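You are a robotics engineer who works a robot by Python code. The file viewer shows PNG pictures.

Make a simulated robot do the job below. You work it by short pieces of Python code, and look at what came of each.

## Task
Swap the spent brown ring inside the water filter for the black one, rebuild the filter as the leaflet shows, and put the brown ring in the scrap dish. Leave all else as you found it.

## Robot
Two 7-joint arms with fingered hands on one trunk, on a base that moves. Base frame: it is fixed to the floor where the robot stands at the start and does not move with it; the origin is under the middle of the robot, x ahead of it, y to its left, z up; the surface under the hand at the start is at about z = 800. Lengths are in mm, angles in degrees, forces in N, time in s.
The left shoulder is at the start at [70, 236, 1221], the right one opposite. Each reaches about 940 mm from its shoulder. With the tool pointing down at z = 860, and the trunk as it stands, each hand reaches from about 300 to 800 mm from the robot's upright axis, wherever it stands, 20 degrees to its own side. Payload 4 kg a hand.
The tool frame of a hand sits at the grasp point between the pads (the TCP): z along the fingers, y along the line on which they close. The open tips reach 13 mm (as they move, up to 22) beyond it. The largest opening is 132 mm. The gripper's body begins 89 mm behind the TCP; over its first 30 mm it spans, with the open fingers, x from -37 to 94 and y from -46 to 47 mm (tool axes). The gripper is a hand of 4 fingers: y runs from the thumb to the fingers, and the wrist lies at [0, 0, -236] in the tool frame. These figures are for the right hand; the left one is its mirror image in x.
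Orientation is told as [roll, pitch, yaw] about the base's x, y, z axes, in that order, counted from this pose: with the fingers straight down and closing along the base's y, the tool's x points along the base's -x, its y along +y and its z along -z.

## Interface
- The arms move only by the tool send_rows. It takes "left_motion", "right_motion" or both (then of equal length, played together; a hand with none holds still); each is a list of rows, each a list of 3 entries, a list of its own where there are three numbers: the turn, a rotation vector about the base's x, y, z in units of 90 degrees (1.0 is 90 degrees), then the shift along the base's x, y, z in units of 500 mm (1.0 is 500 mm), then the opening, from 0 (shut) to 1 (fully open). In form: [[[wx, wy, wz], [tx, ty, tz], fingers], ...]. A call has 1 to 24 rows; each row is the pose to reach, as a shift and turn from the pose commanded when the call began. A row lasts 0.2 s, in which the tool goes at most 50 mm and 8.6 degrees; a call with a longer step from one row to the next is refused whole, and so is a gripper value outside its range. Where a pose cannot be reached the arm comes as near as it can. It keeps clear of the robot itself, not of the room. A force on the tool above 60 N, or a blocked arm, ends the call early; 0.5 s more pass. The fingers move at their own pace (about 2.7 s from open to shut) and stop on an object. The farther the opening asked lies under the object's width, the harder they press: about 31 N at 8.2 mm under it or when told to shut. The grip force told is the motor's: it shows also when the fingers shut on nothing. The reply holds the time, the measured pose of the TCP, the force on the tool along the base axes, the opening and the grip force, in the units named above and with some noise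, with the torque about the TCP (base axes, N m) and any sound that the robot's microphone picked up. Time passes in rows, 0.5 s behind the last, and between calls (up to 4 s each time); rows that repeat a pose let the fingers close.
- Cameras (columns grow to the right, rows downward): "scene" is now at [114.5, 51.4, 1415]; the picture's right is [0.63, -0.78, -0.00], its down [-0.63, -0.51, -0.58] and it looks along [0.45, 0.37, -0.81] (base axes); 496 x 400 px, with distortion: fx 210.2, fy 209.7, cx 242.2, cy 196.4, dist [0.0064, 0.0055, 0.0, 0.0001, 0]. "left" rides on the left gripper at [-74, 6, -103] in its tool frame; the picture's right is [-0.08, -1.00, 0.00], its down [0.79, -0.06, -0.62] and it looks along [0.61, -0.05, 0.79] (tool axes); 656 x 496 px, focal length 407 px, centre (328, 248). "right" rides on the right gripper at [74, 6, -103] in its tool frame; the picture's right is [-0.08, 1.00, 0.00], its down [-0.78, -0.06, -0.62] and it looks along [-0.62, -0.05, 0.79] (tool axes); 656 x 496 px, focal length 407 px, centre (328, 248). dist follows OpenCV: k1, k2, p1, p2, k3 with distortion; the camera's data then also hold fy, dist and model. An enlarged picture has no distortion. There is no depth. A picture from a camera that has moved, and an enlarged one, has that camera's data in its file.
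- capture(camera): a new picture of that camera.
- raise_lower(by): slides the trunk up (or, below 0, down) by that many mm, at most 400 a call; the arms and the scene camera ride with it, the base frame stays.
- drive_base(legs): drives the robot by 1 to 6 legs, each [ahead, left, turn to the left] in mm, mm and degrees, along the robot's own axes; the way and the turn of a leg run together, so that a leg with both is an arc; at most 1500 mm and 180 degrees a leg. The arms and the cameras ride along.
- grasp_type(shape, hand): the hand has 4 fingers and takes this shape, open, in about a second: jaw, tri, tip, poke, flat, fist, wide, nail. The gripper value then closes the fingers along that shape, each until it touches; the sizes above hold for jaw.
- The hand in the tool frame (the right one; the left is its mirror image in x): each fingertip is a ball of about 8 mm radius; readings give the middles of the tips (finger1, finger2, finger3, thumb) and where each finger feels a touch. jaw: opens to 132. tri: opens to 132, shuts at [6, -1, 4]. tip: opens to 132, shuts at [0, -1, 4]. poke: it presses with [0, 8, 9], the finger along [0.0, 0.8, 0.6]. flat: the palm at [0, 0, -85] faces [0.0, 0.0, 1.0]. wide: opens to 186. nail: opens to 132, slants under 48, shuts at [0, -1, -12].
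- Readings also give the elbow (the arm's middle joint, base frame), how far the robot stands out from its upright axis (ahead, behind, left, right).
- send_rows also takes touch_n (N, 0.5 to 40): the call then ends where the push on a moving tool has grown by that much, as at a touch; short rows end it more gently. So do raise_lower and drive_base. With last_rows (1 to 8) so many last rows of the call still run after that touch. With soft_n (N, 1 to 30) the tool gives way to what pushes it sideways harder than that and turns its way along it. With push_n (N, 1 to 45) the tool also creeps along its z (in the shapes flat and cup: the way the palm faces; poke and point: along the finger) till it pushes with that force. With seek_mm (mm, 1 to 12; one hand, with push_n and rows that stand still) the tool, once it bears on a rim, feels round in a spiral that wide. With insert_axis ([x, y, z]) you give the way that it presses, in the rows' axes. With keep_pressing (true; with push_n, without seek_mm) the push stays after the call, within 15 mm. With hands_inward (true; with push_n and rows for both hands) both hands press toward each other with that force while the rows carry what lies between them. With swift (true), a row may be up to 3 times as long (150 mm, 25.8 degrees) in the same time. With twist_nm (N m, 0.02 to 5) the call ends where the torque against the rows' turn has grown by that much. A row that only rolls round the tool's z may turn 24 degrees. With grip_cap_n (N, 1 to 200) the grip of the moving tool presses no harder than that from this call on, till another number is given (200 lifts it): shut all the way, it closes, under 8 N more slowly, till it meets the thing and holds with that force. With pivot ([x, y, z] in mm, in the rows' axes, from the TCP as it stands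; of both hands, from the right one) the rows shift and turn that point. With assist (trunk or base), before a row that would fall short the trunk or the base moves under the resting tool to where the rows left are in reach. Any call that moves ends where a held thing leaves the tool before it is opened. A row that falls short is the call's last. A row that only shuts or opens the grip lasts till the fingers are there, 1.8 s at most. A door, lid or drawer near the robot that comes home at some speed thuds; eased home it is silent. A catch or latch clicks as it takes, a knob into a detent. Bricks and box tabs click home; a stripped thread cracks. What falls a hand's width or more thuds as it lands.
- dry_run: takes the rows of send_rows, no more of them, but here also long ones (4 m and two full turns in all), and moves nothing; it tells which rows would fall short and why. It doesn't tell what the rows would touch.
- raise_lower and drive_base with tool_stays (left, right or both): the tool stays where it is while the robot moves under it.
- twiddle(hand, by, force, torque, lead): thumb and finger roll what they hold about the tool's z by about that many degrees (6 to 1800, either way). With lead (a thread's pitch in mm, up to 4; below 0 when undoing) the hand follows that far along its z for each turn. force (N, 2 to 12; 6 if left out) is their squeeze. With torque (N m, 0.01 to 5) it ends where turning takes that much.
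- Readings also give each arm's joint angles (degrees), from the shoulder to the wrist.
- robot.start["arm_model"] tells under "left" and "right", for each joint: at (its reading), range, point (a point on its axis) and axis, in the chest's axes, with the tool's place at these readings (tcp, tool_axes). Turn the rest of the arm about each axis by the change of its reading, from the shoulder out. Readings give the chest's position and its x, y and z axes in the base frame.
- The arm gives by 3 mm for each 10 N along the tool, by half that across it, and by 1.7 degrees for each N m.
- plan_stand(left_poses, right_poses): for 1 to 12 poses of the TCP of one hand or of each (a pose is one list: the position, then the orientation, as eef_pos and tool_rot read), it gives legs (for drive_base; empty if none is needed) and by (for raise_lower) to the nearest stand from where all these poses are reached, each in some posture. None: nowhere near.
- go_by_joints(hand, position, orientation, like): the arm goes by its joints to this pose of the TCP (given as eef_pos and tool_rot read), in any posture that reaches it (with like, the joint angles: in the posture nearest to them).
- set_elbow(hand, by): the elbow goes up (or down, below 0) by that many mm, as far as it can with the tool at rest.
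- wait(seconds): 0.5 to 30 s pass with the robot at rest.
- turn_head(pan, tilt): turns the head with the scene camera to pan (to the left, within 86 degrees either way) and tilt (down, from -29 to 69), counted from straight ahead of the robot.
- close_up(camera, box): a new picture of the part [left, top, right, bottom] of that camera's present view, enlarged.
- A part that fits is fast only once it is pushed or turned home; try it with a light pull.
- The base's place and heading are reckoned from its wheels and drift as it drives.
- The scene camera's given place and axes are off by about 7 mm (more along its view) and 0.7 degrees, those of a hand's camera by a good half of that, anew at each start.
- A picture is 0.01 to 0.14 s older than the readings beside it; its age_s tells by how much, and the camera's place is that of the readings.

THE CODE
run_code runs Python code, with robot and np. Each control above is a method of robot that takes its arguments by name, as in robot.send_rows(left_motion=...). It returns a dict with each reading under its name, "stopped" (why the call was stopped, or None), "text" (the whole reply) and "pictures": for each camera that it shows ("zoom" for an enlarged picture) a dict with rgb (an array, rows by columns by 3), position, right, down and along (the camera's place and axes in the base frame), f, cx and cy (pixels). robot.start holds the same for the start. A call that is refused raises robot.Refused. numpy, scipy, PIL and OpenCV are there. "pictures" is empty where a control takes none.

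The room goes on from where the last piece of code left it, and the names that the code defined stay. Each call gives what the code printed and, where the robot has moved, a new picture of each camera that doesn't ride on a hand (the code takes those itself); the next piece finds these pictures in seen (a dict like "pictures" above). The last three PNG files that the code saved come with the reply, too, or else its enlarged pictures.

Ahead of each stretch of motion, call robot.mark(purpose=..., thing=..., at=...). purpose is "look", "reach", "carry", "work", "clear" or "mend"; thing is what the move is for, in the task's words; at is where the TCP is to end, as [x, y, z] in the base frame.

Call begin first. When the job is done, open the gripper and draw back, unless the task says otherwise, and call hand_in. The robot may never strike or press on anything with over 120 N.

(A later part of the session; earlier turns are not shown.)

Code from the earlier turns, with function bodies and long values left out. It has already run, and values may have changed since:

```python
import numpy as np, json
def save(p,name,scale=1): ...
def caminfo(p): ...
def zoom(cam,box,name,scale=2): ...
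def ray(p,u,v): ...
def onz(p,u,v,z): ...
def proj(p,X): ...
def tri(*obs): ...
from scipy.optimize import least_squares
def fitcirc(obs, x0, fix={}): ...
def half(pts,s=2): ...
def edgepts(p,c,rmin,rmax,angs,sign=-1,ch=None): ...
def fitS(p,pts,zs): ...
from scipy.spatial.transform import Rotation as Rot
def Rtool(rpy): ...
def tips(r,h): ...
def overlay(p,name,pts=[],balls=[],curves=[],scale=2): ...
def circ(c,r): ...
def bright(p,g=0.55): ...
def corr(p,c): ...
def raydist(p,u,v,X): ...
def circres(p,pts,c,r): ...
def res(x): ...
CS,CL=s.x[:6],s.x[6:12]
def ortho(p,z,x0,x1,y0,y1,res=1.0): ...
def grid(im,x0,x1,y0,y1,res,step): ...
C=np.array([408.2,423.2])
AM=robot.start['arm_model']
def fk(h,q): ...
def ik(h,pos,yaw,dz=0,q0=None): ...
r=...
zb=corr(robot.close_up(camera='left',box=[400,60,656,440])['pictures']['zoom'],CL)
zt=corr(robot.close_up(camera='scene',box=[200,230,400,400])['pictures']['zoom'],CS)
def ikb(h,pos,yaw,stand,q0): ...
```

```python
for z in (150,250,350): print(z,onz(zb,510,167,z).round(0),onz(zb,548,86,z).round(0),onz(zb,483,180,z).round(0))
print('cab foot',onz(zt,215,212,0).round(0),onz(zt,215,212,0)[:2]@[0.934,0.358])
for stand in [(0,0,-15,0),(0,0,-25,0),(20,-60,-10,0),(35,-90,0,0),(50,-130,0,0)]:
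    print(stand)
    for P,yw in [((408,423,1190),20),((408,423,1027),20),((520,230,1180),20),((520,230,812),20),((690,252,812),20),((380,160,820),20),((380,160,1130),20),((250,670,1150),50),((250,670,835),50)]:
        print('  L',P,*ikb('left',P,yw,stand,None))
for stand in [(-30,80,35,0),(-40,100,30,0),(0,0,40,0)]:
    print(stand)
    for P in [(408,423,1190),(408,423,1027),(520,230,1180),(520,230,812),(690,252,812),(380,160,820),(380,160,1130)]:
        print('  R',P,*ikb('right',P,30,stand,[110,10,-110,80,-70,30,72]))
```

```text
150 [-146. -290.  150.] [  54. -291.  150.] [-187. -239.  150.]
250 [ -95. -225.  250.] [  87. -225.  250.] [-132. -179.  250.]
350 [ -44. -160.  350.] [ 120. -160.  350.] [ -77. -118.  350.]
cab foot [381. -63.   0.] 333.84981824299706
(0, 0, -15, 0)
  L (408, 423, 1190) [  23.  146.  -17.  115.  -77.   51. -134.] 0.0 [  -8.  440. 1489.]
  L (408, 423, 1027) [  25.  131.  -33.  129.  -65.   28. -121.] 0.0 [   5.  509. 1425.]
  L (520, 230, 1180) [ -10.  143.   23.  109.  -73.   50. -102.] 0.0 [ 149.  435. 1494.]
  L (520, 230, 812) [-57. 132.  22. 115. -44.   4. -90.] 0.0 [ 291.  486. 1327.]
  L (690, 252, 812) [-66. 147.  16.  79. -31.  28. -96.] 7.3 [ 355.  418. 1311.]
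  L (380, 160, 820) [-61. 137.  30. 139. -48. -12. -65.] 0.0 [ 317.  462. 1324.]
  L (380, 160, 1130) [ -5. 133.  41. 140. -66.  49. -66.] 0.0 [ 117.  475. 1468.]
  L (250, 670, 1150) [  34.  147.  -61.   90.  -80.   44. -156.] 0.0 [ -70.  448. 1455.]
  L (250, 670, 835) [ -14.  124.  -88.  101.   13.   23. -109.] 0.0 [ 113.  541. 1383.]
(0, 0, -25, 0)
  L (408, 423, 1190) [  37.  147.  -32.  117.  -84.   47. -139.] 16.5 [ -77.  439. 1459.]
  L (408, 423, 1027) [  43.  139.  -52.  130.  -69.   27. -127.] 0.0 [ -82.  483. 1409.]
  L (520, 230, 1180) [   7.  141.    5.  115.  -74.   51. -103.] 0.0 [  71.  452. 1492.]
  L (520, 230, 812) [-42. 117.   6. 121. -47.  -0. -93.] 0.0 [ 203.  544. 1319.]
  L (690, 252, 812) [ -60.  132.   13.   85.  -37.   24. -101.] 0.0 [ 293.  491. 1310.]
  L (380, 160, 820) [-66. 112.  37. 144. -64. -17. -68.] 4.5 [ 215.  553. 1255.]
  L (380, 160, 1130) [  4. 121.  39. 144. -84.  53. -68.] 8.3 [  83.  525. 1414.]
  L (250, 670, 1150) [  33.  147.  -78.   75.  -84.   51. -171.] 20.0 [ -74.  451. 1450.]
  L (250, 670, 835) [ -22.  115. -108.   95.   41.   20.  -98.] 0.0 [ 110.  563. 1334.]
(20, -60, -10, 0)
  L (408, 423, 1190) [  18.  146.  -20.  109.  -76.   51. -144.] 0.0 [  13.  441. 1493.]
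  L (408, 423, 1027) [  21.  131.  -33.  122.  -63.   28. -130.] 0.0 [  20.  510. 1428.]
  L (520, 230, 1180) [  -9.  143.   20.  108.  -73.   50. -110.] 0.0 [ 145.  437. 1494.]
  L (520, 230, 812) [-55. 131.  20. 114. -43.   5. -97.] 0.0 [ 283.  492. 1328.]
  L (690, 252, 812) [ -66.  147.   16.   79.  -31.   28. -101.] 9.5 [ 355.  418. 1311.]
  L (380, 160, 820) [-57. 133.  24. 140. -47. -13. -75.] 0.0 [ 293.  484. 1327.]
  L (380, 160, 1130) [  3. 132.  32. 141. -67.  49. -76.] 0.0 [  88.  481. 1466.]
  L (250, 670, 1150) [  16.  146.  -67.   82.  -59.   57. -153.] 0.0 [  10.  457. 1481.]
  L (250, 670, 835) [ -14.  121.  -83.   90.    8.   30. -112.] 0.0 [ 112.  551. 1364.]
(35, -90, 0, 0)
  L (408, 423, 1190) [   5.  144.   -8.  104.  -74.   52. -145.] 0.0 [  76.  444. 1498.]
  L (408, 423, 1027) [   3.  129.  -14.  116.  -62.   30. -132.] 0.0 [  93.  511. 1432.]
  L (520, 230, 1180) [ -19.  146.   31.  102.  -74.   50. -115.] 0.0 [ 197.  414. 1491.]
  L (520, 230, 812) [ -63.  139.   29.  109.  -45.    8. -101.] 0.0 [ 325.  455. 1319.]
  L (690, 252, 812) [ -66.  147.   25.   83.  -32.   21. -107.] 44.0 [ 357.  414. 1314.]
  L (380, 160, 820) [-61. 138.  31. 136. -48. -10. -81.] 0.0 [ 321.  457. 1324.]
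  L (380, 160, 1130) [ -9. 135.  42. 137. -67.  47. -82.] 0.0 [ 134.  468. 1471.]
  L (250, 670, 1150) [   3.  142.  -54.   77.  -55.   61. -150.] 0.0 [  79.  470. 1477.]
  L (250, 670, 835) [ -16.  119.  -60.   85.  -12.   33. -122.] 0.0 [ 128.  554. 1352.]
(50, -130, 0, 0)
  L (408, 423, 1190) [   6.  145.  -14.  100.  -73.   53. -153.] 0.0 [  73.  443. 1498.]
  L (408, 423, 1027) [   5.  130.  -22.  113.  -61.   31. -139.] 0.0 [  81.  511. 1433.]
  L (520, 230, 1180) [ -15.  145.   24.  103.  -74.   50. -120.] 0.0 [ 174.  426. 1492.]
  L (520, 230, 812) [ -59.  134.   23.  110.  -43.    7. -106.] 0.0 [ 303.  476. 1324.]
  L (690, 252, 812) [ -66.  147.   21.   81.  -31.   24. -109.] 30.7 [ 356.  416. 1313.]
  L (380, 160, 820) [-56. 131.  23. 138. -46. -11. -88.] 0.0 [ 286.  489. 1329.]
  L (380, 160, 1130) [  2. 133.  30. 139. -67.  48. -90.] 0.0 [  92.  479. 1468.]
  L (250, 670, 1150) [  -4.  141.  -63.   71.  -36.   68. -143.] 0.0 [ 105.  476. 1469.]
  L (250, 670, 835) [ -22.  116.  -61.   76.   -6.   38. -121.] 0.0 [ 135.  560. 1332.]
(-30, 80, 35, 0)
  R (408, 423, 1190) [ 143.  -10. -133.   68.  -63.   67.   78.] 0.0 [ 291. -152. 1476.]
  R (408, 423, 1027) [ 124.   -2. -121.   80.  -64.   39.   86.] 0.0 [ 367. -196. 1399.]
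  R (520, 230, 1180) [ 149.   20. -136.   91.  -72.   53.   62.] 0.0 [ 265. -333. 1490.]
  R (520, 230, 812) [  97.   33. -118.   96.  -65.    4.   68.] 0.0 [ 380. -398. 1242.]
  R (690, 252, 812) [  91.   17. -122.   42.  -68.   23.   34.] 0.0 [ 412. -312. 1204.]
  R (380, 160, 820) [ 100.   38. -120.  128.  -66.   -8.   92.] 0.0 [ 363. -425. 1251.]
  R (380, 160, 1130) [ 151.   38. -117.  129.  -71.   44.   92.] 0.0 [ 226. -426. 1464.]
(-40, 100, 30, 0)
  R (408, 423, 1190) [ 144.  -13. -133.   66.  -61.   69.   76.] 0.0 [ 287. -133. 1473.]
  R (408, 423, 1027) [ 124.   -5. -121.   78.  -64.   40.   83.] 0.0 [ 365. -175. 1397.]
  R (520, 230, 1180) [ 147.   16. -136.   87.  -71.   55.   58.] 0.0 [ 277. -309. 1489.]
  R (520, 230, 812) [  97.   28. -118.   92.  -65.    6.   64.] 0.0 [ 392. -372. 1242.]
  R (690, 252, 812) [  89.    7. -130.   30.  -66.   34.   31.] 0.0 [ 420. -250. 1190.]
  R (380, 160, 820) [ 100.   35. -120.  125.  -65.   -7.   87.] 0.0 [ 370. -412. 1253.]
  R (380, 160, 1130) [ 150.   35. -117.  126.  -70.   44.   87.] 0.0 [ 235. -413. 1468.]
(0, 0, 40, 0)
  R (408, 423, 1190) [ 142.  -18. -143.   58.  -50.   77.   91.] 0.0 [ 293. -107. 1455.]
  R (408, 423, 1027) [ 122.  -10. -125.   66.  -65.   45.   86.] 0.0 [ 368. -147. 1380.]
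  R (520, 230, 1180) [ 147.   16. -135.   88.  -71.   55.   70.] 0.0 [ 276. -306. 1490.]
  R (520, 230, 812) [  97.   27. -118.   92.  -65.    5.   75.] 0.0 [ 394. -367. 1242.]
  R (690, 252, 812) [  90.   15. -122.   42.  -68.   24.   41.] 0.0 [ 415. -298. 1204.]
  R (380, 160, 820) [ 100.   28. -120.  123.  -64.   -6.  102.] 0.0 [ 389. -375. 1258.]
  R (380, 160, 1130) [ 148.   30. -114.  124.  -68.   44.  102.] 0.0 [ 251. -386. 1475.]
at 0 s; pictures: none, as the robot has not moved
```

```python
last=dict(robot.start)
def upd(r):
    for k,v in r.items():
        if k!='pictures': last[k]=v
    return r
def pos(h): return np.array(last[h+'_eef_pos'],float)
def Rh(h): return Rtool(last[h+'_tool_rot'])
def show(h,r=None):
    print('t',last['clock'],'stop',last.get('stopped'),'|',h,last[h+'_eef_pos'],last[h+'_tool_rot'],'F',last[h+'_ft_force'],'T',last[h+'_torque'],'w',last[h+'_gripper_width'],'g',last[h+'_grip_force'])
    print('   tips',last[h+'_fingertips'],'q',last[h+'_joint angles'])
    if r is not None:
        for l in r['text'].split('\n'):
            k=l.split(':')[0]
            if not any(k.endswith(e) for e in ('eef_pos','tool_rot','ft_force','torque','gripper_width','grip_force','_shape','fingertips','joint angles','elbow','clock','chest axes','stands out','head pan, tilt','up)','chest position','heading')): print('   >',l)
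OPEN={'left':1.0,'right':1.0}
def smooth(pts,blend):
    pts=[np.array(p,float) for p in pts];out=[pts[0]]
    for i in range(1,len(pts)-1):
        a,b,c=pts[i-1],pts[i],pts[i+1];bl=blend[i-1] if np.ndim(blend) else blend
        la,lc=np.linalg.norm(b-a),np.linalg.norm(c-b)
        p0=b+(a-b)/la*min(bl,la*(1 if i==1 else .5));p1=b+(c-b)/lc*min(bl,lc*(1 if i==len(pts)-2 else .5))
        for t in np.linspace(0,1,15): out.append((1-t)**2*p0+2*t*(1-t)*b+t*t*p1)
    out.append(pts[-1]);return np.array(out)
def mkrows(h,wps,rpy=None,w=None,v=40,blend=30,v0=12,v1=8,acc=12,rspan=(0,1)):
    p0=pos(h);P=smooth([p0]+list(wps),blend);s=np.r_[0,np.cumsum(np.linalg.norm(np.diff(P,axis=0),axis=1))];L=max(s[-1],1e-6)
    rv=np.zeros(3) if rpy is None else Rot.from_matrix(Rtool(rpy)@Rh(h).T).as_rotvec(degrees=True)
    n=max(1,int(np.ceil(np.linalg.norm(rv)/6.0/(rspan[1]-rspan[0]))))
    while True:
        st_=np.minimum(np.minimum(v0+acc*np.arange(n),v1+acc*np.arange(n)[::-1]),v)
        if st_.sum()>=L:
            ss=np.cumsum(st_)/st_.sum();fr=np.clip((ss-rspan[0])/(rspan[1]-rspan[0]),0,1)
            if np.max(np.diff(np.r_[0,fr]))*np.linalg.norm(rv)<8.3: break
        n+=1
    g=OPEN[h] if w is None else w/132
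    return [[(rv*f/90).tolist(),[float((np.interp(q*L,s,P[:,k])-p0[k])/500) for k in range(3)],float(g)] for q,f in zip(ss,fr)]
def send(h,rows,quiet=False,**kw):
    r=upd(robot.send_rows(**{h+'_motion':rows},**kw));OPEN[h]=rows[-1][2]
    if not quiet: show(h,r)
    return r
def go(h,wps,rpy=None,w=None,hold=0,kw={},quiet=False,**k):
    rows=mkrows(h,wps,rpy,w,**k);rows+=[rows[-1]]*hold
    assert len(rows)<=24,len(rows)
    return send(h,rows,quiet,**kw)
def cap(c,box=None):
    r=robot.capture(camera=c) if box is None else robot.close_up(camera=c,box=[int(round(b)) for b in box])
    return r['pictures'][c if box is None else 'zoom']
robot.mark(purpose='reach',thing='lid knob',at=[408,423,1135])
go('left',[(408.2,423.2,1168)],rpy=[0,0,0],w=62,v=14,v0=8,v1=6,hold=2)
pl2=cap('left');overlay(corr(pl2,CL),'a.png',balls=[(t,8) for t in tips(last,'left')],curves=[circ([*C,1133],17),circ([*C,1105],97.9)])
zs2=cap('scene',[175,85,235,135]);overlay(bright(corr(zs2,CS)),'b.png',balls=[(t,8) for t in tips(last,'left')],curves=[circ([*C,1133],17)])
```

```text
t 2.8 stop None | left [406.7, 423.9, 1168.7] [-0.1, 0.1, 0.0] F [0.6, -0.3, 0.5] T [0.04, 0.01, 0.0] w 61.8 g 0.1
   tips [[-23.4, 38.0, 4.7], [0.3, 37.9, 5.1], [23.4, 38.2, 5.4], [-0.2, -41.0, 2.5]] q [0.5, 142.5, 6.6, 112.5, -69.0, 49.7, -144.7]
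   > left_mean force: [0.05, -0.16, 0.26]
   > right_mean force: [0.02, -0.07, 0.05]
   > left joints allow a turn about the tool's z of: [30.0, -320.0]
at 3 s; pictures: scene, a.png, b.png
```

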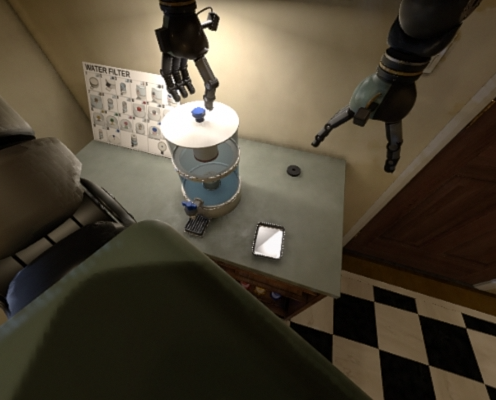

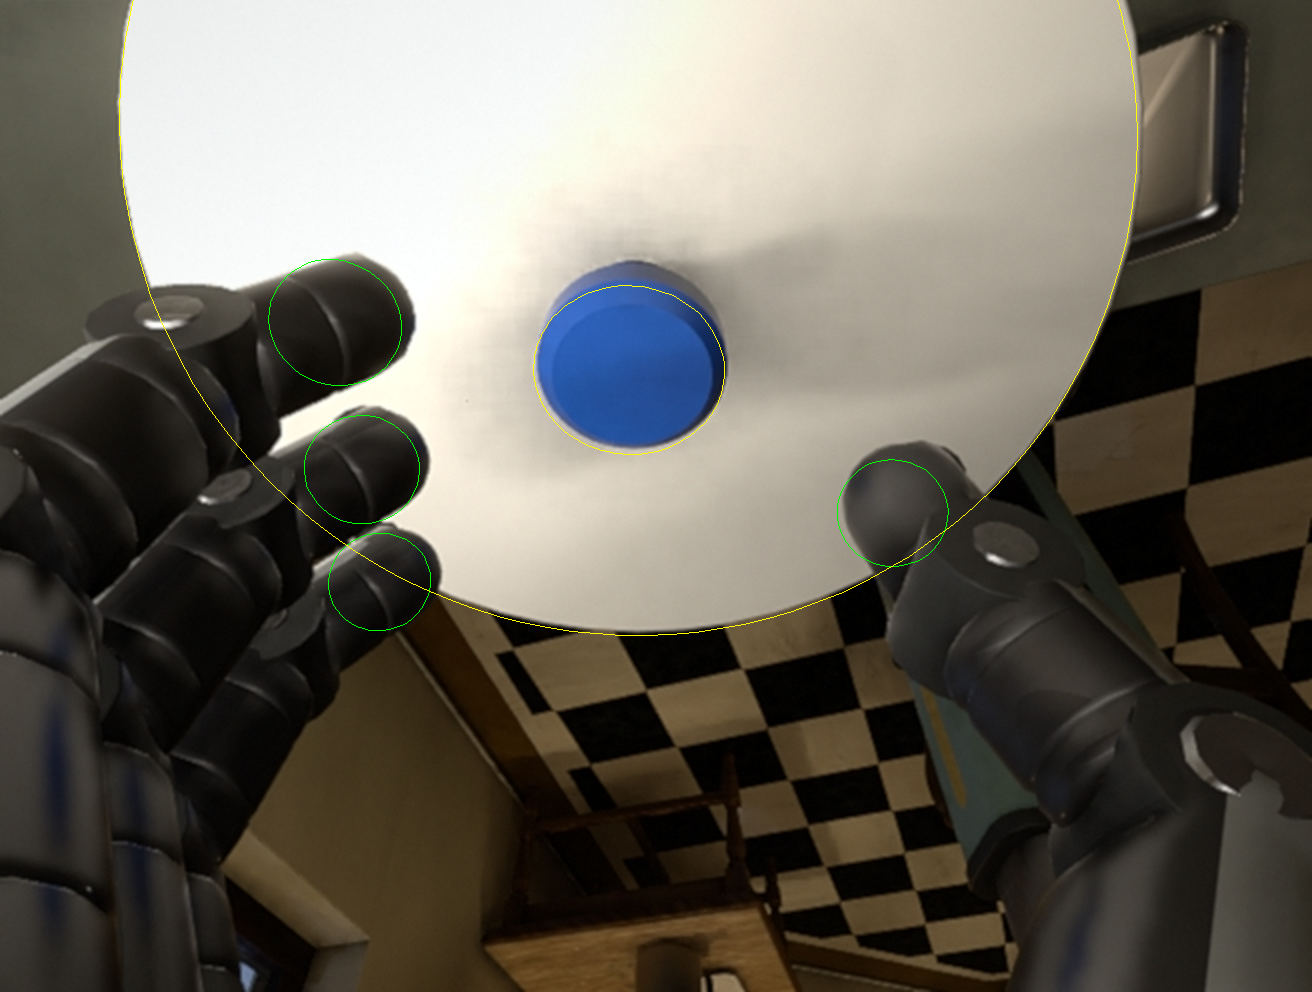

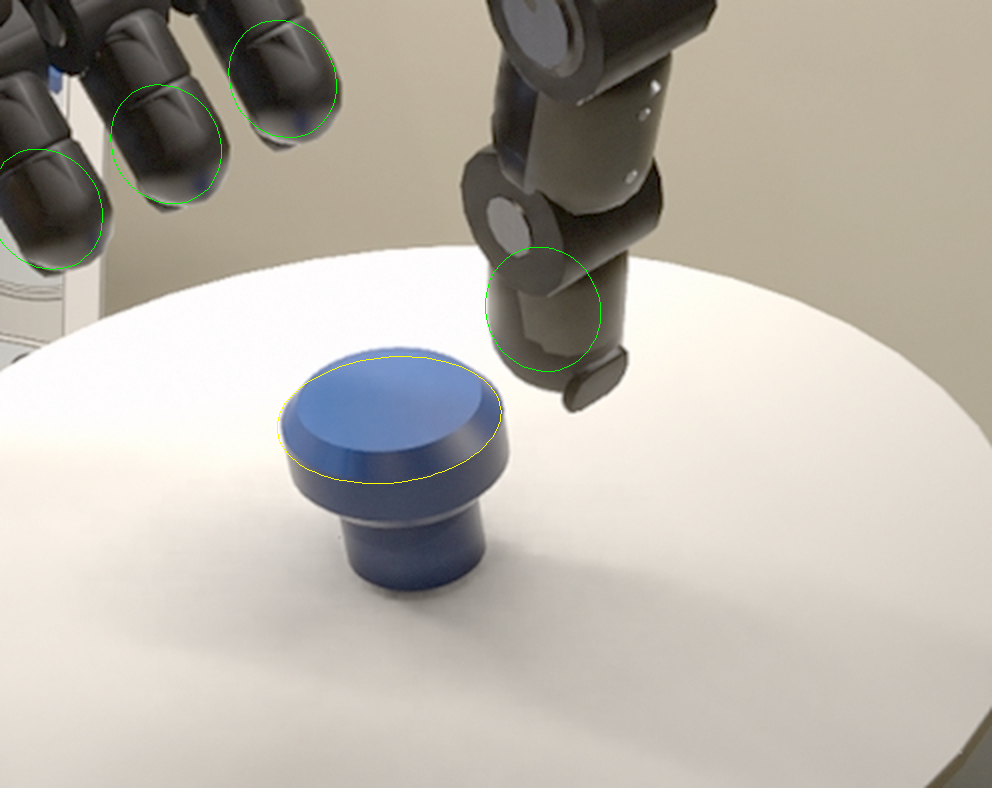

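```python
robot.mark(purpose='reach',thing='lid knob',at=[408.5,423.6,1131.5])
go('left',[(408.6,423.6,1131.5)],w=50,v=14,v0=8,v1=4)
z=[0,0,0]
r=send('left',[[z,z,0.0]]*3,grip_cap_n=18)
pl3=cap('left');save(bright(pl3),'a.png',2)
zs3=cap('scene',[175,85,235,135]);overlay(bright(corr(zs3,CS)),'b.png',curves=[circ([*C,1133],17)])
```

```text
t 3.9 stop None | left [407.8, 422.0, 1130.7] [0.1, -0.2, 0.1] F [0.5, -0.2, 0.7] T [0.02, -0.01, 0.0] w 50.0 g 0.1
   tips [[-23.6, 33.4, 5.1], [0.5, 33.2, 5.2], [22.4, 34.1, 4.8], [-0.1, -33.6, 3.3]] q [-1.6, 137.4, 7.9, 115.7, -68.8, 43.4, -141.4]
   > left joints allow a turn about the tool's z of: [30.0, -310.0]
t 5.8 stop None | left [407.7, 422.3, 1130.9] [0.1, -0.2, 0.0] F [-0.2, 0.3, 0.7] T [0.0, -0.04, -0.06] w 18.4 g 14.8
   tips [[-23.3, 6.6, 4.7], [-0.5, 24.2, 6.2], [23.2, 7.7, 6.2], [0.4, -24.9, 4.1]] q [-1.6, 137.4, 7.9, 115.7, -68.8, 43.4, -141.5]
   > left_mean force: [-0.06, 0.1, 0.21]
   > left_touch: [[-15.8, 5.0, 5.1], [0.8, 16.6, 5.7], [16.0, 6.2, 4.8], [-0.7, -15.7, 4.5]]
   > right_mean force: [0.09, -0.18, 0.1]
   > left joints allow a turn about the tool's z of: [30.0, -310.0]
at 6 s; pictures: scene, a.png, b.png
```

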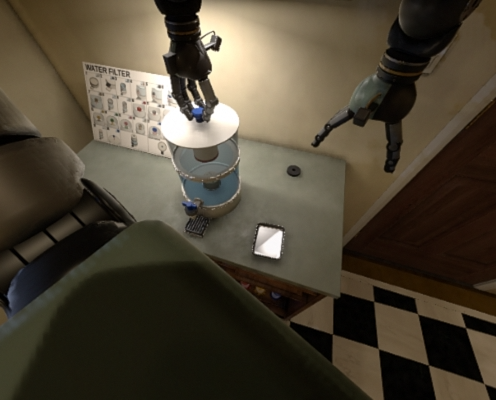

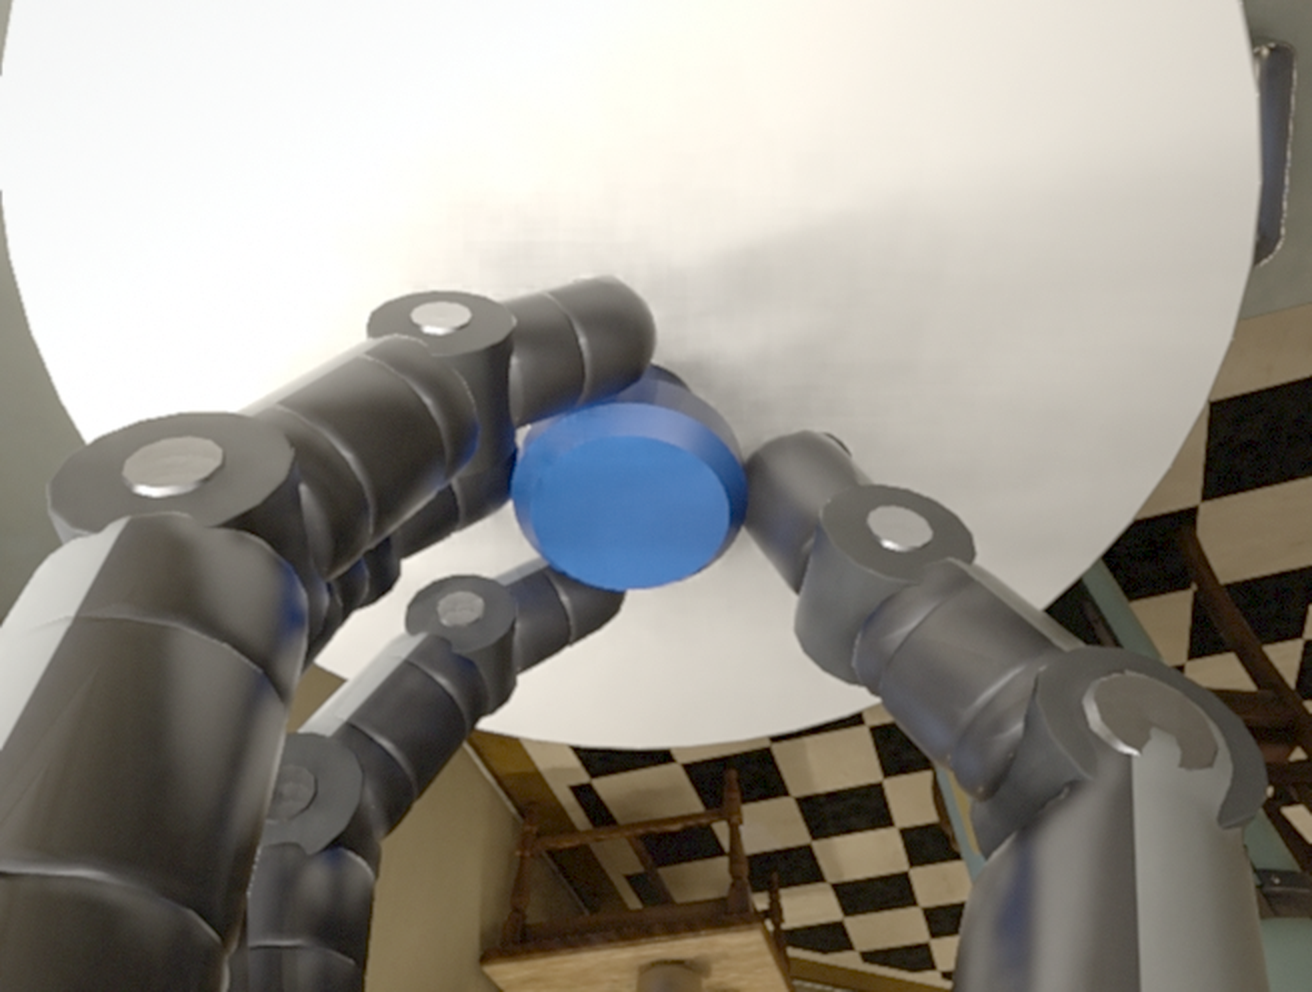

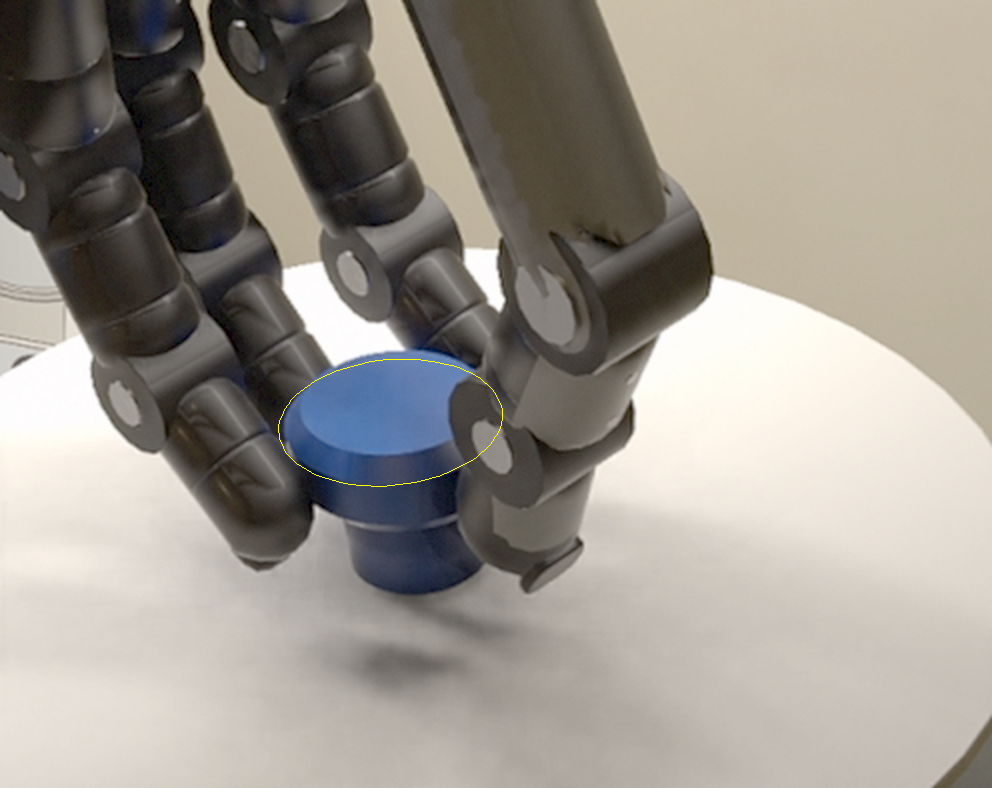

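```python
LID0=pos('left').copy();LIDpic=zs3
robot.mark(purpose='carry',thing='filter lid',at=[408,422,1175])
r=go('left',[LID0+[0,0,44]],v=12,v0=4,v1=6,acc=4,kw=dict(touch_n=15),hold=2)
zs4=cap('scene',[150,65,250,175]);save(bright(zs4,0.7),'a.png',2)
zs5=cap('scene',[180,100,235,165]);save(bright(zs5,0.6),'b.png',2)
```

```text
t 8.2 stop None | left [408.9, 423.3, 1176.0] [0.1, -0.2, 0.0] F [0.7, 0.9, -1.7] T [-0.03, 0.0, -0.01] w 15.0 g 18.4
   tips [[-23.7, -1.4, 0.9], [-0.2, 27.8, 6.2], [23.1, -1.7, 1.4], [0.1, -17.7, 1.9]] q [0.1, 142.0, 8.3, 111.4, -71.5, 49.7, -145.8]
   > left_mean force: [0.28, -0.3, -1.36]
   > left_touch: [-, [0.8, 22.1, 5.6], -, [-1.1, -11.2, 3.1]]
   > right_mean force: [-0.33, 0.06, -0.32]
   > left joints allow a turn about the tool's z of: [20.0, -320.0]
at 8 s; pictures: scene, a.png, b.png
```

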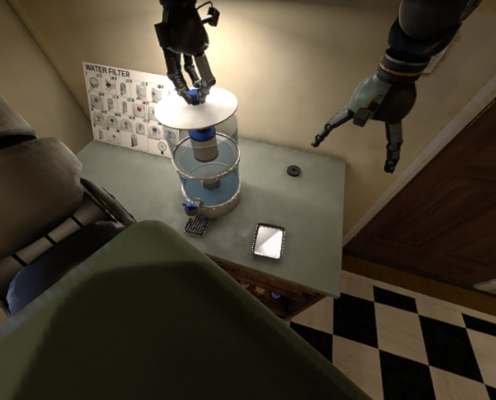

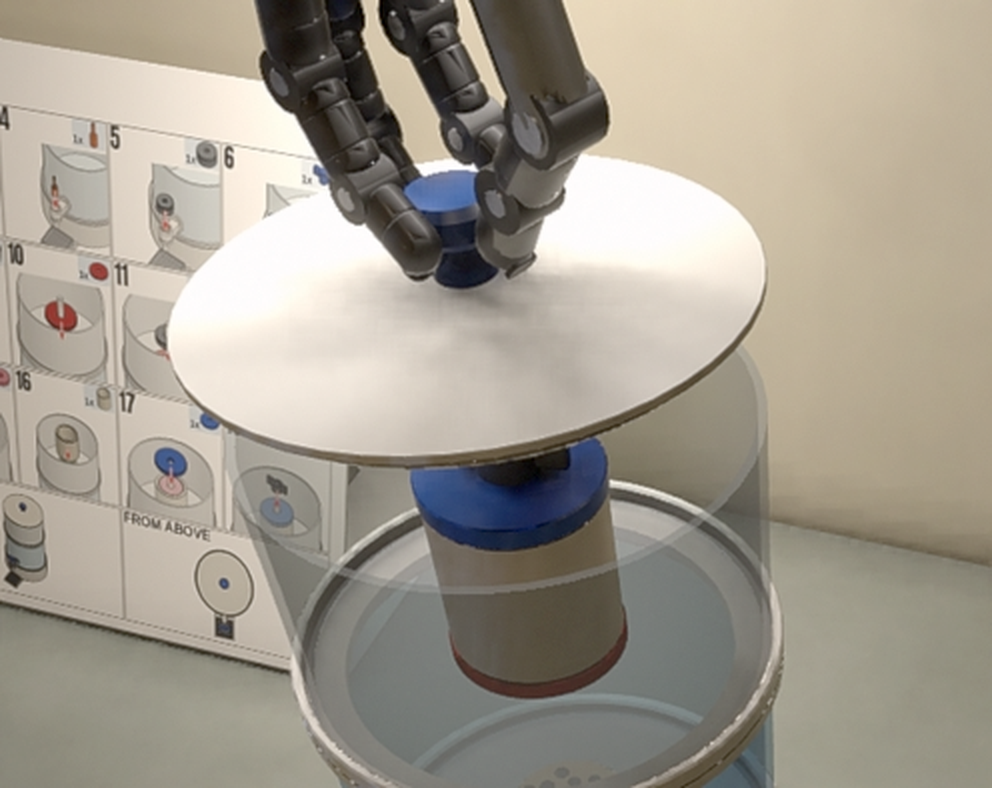

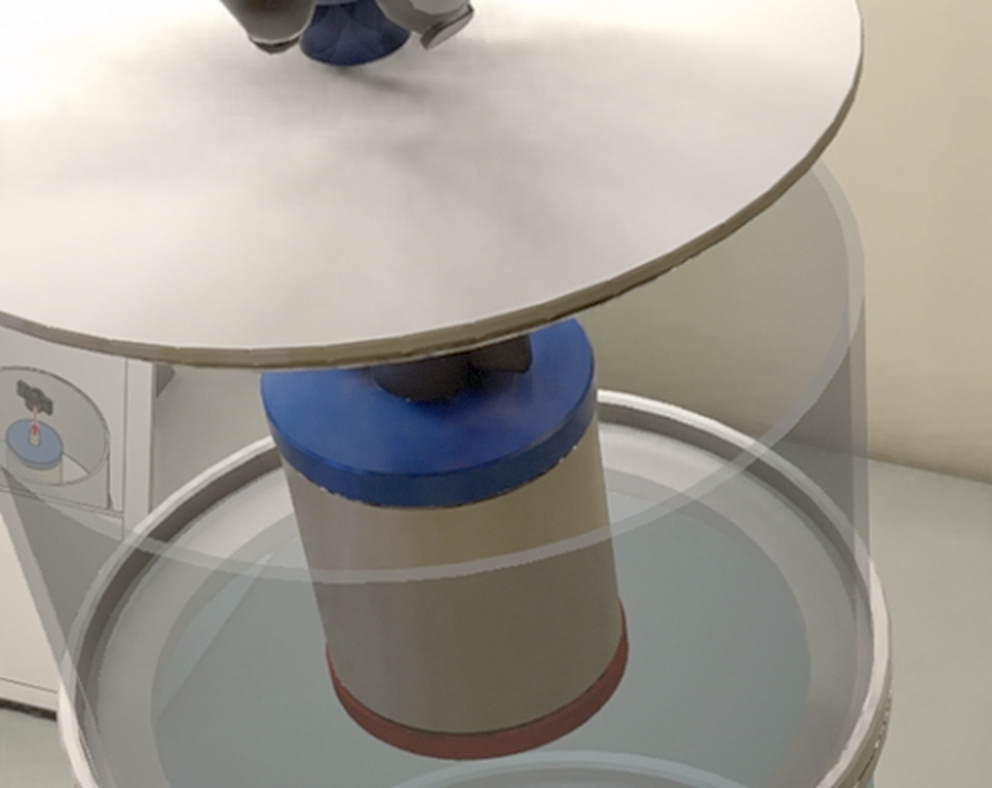

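```python
a=cap('scene',[162,122,186,146]);save(bright(a,0.8),'a.png',2)
pl4=cap('left');save(bright(pl4,0.8),'b.png',1.5)
Z5=corr(zs5,CS);C=np.array([407.7,422.7]);xy={'x':C[0],'y':C[1]}
for n,pts,z in [('blue top',[(262,395),(300,450),(400,473),(500,459),(575,410),(595,365)],1075),('blue bot',[(290,468),(400,506),(500,493),(575,445)],1065),('rim out',[(130,535),(250,575),(380,582),(600,540),(760,455),(845,350),(863,270),(830,170)],1100),('red top',[(330,665),(400,724),(470,733),(560,708),(620,650)],1003),('red bot',[(335,700),(400,748),(470,757),(560,735),(625,675)],997)]:
    print(n,fitcirc([(Z5,half(pts))],[400,420,z,50],xy))
```

```text
blue top (array([ 407.7,  422.7, 1080.5,   35.9]), 0.28)
blue bot (array([ 407.7,  422.7, 1072.4,   36.1]), 0.1)
rim out (array([ 407.7,  422.7, 1103.2,   94.5]), 0.49)
red top (array([ 407.7,  422.7, 1006.5,   35.5]), 0.2)
red bot (array([ 407.7,  422.7, 1000.1,   36.9]), 0.12)
at 8 s; pictures: a.png, b.png
```

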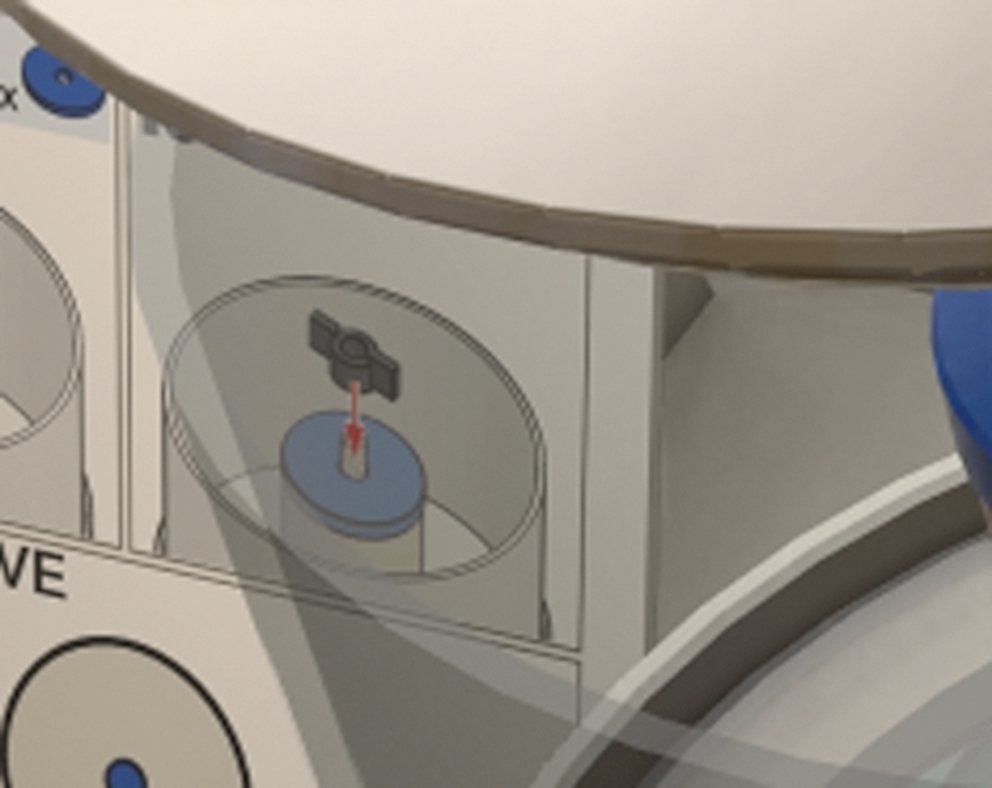

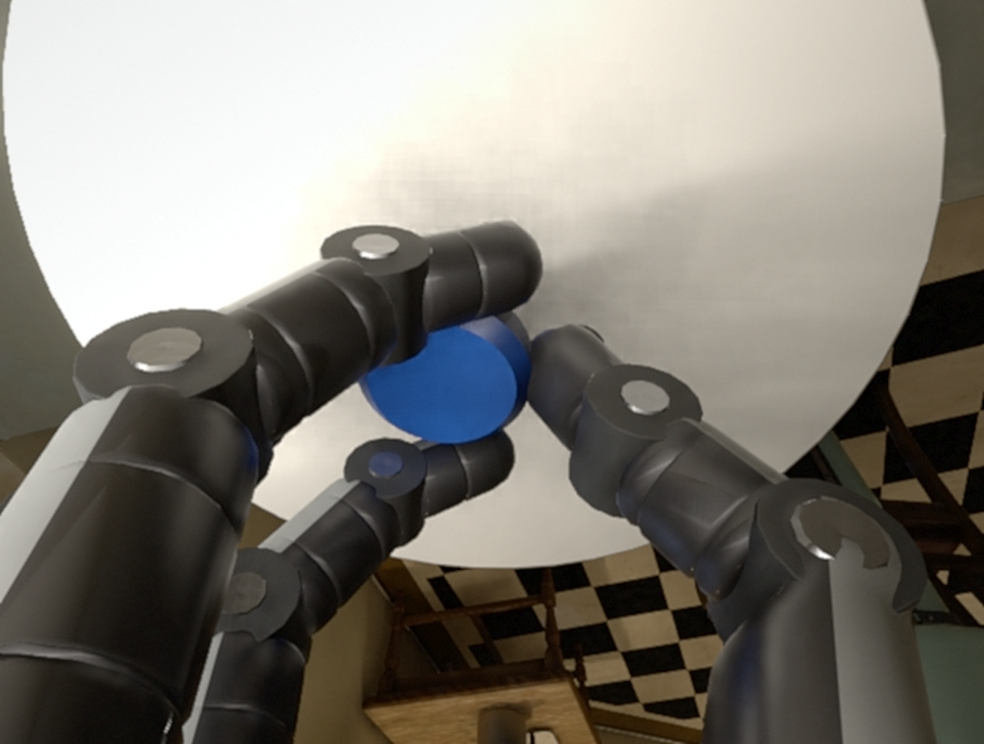

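```python
robot.mark(purpose='reach',thing='wing nut',at=[408,423,1190])
go('right',[(560,30,1190)],rpy=[0,0,0],w=70,v=35)
r=upd(robot.drive_base(legs=[[-12,85,35]]));print(r['text'])
r=upd(robot.turn_head(pan=5,tilt=45))
show('left');show('right')
pr1=cap('right');save(bright(pr1,0.7),'a.png',2);print(caminfo(pr1))
s1=cap('scene');save(bright(s1,0.8),'b.png',2);print(caminfo(s1))
```

```text
t 10.4 stop None | right [558.1, 28.4, 1190.1] [-0.1, 0.0, 0.1] F [-0.5, -0.6, 0.7] T [-0.01, -0.01, -0.01] w 69.5 g 0.1
   tips [[23.0, 43.3, 5.0], [-0.6, 43.0, 4.6], [-23.5, 43.3, 5.1], [-0.3, -44.9, 3.0]] q [140.3, -9.5, -128.5, 64.5, -73.7, 64.0, 65.4]
   > left_touch: [-, [-0.2, 22.2, 6.3], -, [-0.8, -10.6, 3.3]]
   > right joints allow a turn about the tool's z of: [110.0, -270.0]
clock: 12.9
left_eef_pos: [45.4, 658.7, 1176.6]
left_tool_rot: [0.0, -0.1, 36.0]
left_ft_force: [-0.1, -0.3, -2.5]
left_torque: [0.03, 0.0, 0.01]
left_gripper_width: 13.9
left_grip_force: 18.3
left_shape: jaw
left_fingertips: [[-23.7, -2.4, 1.0], [0.2, 27.2, 6.1], [23.4, -3.0, 1.2], [0.1, -18.7, 2.9]]
left_touch: [-, [-0.7, 22.2, 6.0], -, [-0.9, -12.1, 3.2]]
left_joint angles: [0.1, 141.9, 8.3, 111.4, -71.4, 49.6, -145.8]
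left_elbow: [-214.6, 499.6, 1499.0]
right_eef_pos: [397.8, 427.1, 1189.8]
right_tool_rot: [-0.1, 0.1, 35.8]
right_ft_force: [-0.2, 0.2, -0.1]
right_torque: [0.0, -0.03, -0.01]
right_gripper_width: 69.5
right_grip_force: 0.0
right_shape: jaw
right_fingertips: [[23.0, 43.3, 5.0], [-0.6, 43.0, 4.6], [-23.5, 43.3, 5.1], [-0.2, -45.1, 4.5]]
right_joint angles: [140.3, -9.6, -128.5, 64.6, -73.7, 64.0, 65.4]
right_elbow: [297.4, 127.9, 1468.9]
trunk travel left (down, up): [-701.0, 239.0]
robot x, y, heading: [-37.2, 77.7, 36.2]
stands out: [609.0, 288.0, 531.0, 299.0]
chest position: [-35.5, 81.8, 1221.2]
chest axes: [[0.811, 0.5851, -0.0027], [-0.5851, 0.811, -0.0026], [0.0007, 0.0037, 1.0]]
head pan, tilt: [38.8, 54.2]
t 14.3 stop None | left [48.2, 658.2, 1175.7] [0.1, 0.0, 35.8] F [0.1, 0.4, -0.1] T [-0.01, -0.01, -0.03] w 13.9 g 17.7
   tips [[-23.7, -2.4, 1.0], [0.2, 27.2, 6.1], [23.4, -3.0, 1.2], [0.1, -18.7, 2.9]] q [0.1, 141.9, 8.3, 111.4, -71.4, 49.6, -145.8]
t 14.3 stop None | right [398.1, 426.6, 1190.9] [0.0, 0.1, 35.8] F [0.1, -0.6, -0.4] T [-0.03, 0.03, 0.01] w 69.5 g 0.1
   tips [[23.0, 43.3, 5.0], [-0.6, 43.0, 4.6], [-23.5, 43.3, 5.1], [-0.2, -45.1, 4.5]] q [140.4, -9.6, -128.5, 64.5, -73.7, 64.0, 65.4]
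{'position': [335.8, 388.4, 1294.6], 'right': [-0.52, 0.854, -0.004], 'down': [0.673, 0.413, 0.614], 'along': [0.526, 0.317, -0.789], 'f': 407.0, 'cx': 328.0, 'cy': 248.0, 'age_s': 0.033, 'rgb': (496, 656, 3)}
{'position': [71.9, 167.7, 1428.8], 'right': [0.654, -0.756, 0.002], 'down': [-0.537, -0.466, -0.704], 'along': [0.533, 0.46, -0.711], 'f': 210.2, 'cx': 242.2, 'cy': 196.4, 'fy': 209.7, 'dist': [0.006, 0.006, 0.0, 0.0, 0.0], 'model': 'radial', 'age_s': 0.039, 'rgb': (400, 496, 3)}
at 14 s; pictures: scene, a.png, b.png
```

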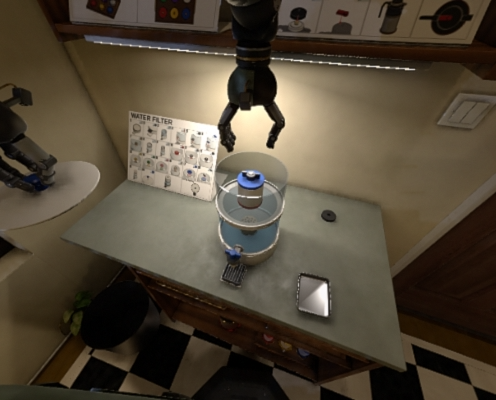

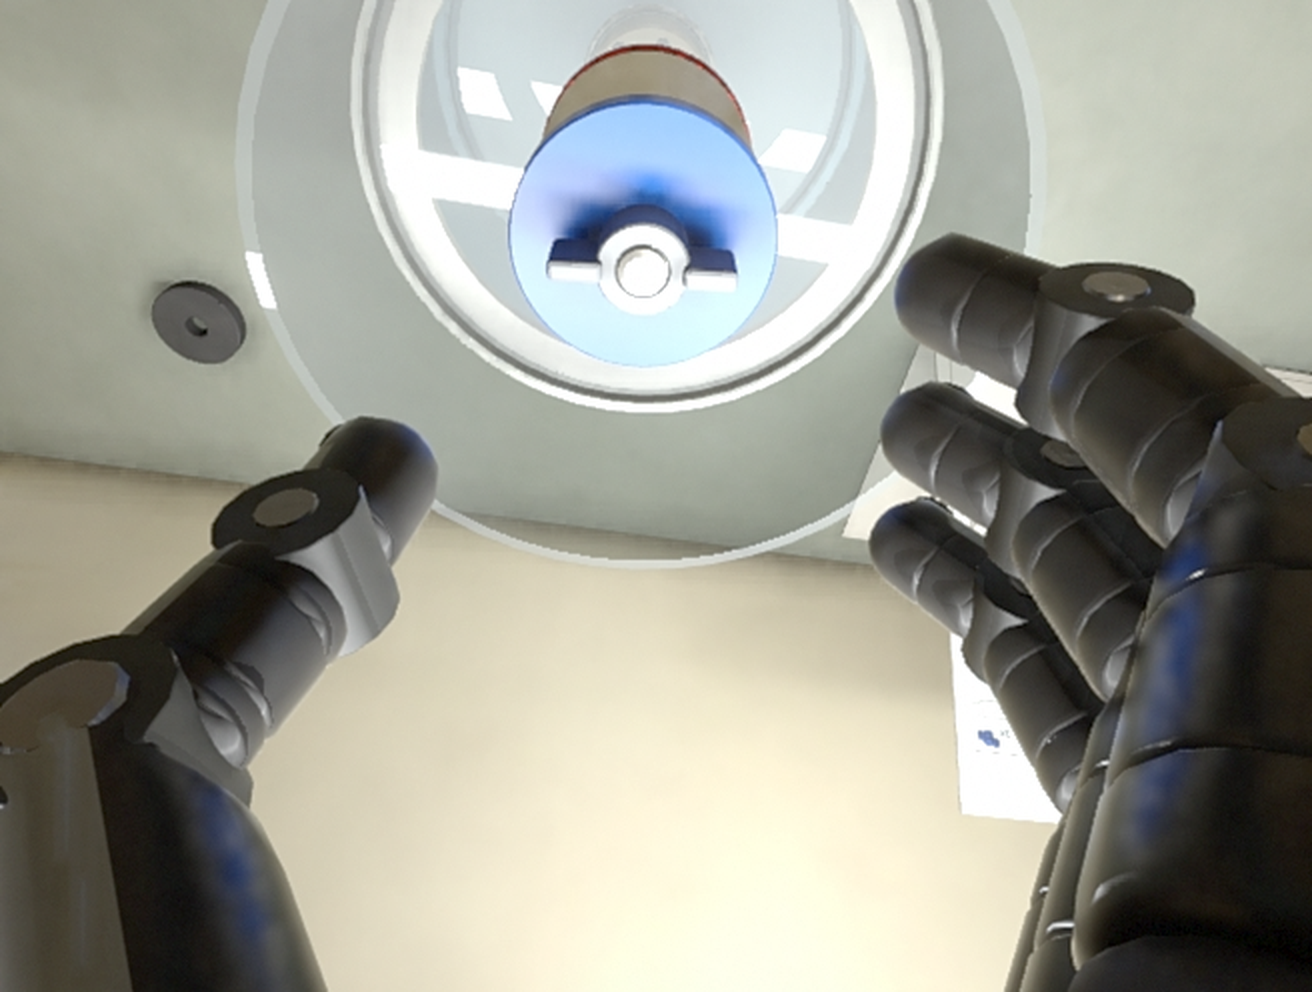

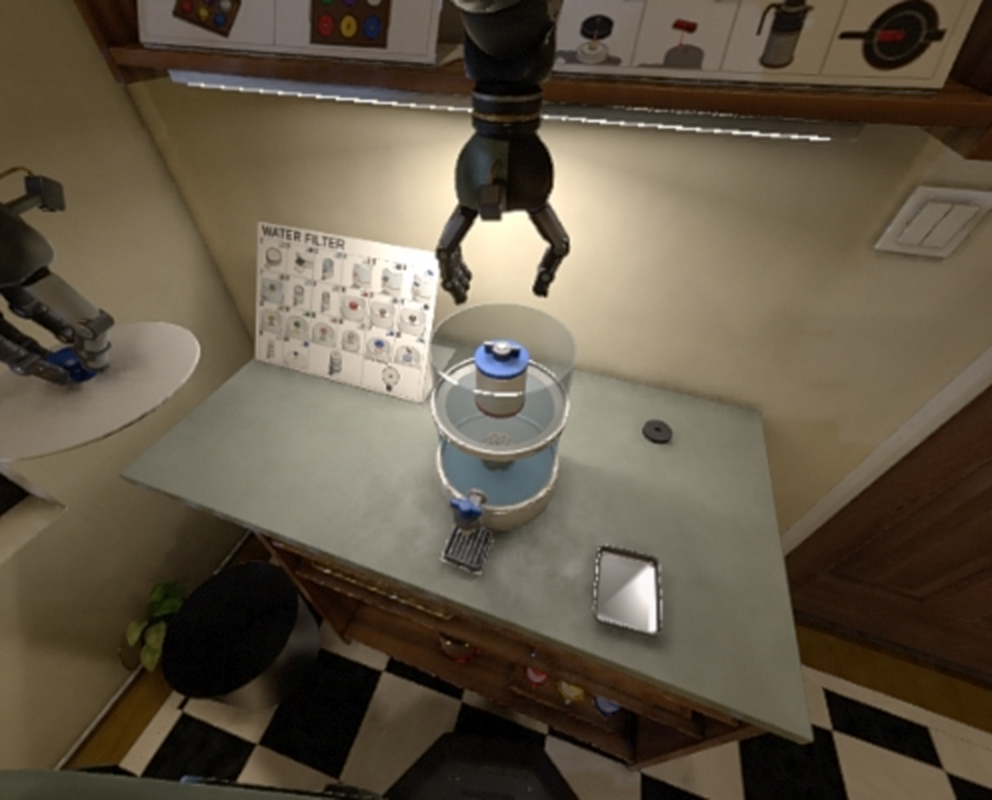

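```python
a=cap('scene',[165,135,222,182]);save(bright(a,0.9),'a.png',2.4)
a=cap('scene',[126,132,183,178]);save(bright(a,0.9),'b.png',2.4)
zn=cap('right',[240,30,400,190]);save(zn,'c.png',2)
r=robot.dry_run(right_motion=[[[0,0,0],[0.1,0,0],0.5]]);print(r['text'])
```

```text
every row is in reach
right fingertips at the last pose, as now bent (base frame): [[405.0, 447.0, 1186.0], [424.0, 461.0, 1186.0], [442.0, 474.0, 1186.0], [475.0, 389.0, 1187.0]]
at 14 s; pictures: scene, a.png, b.png, c.png
```

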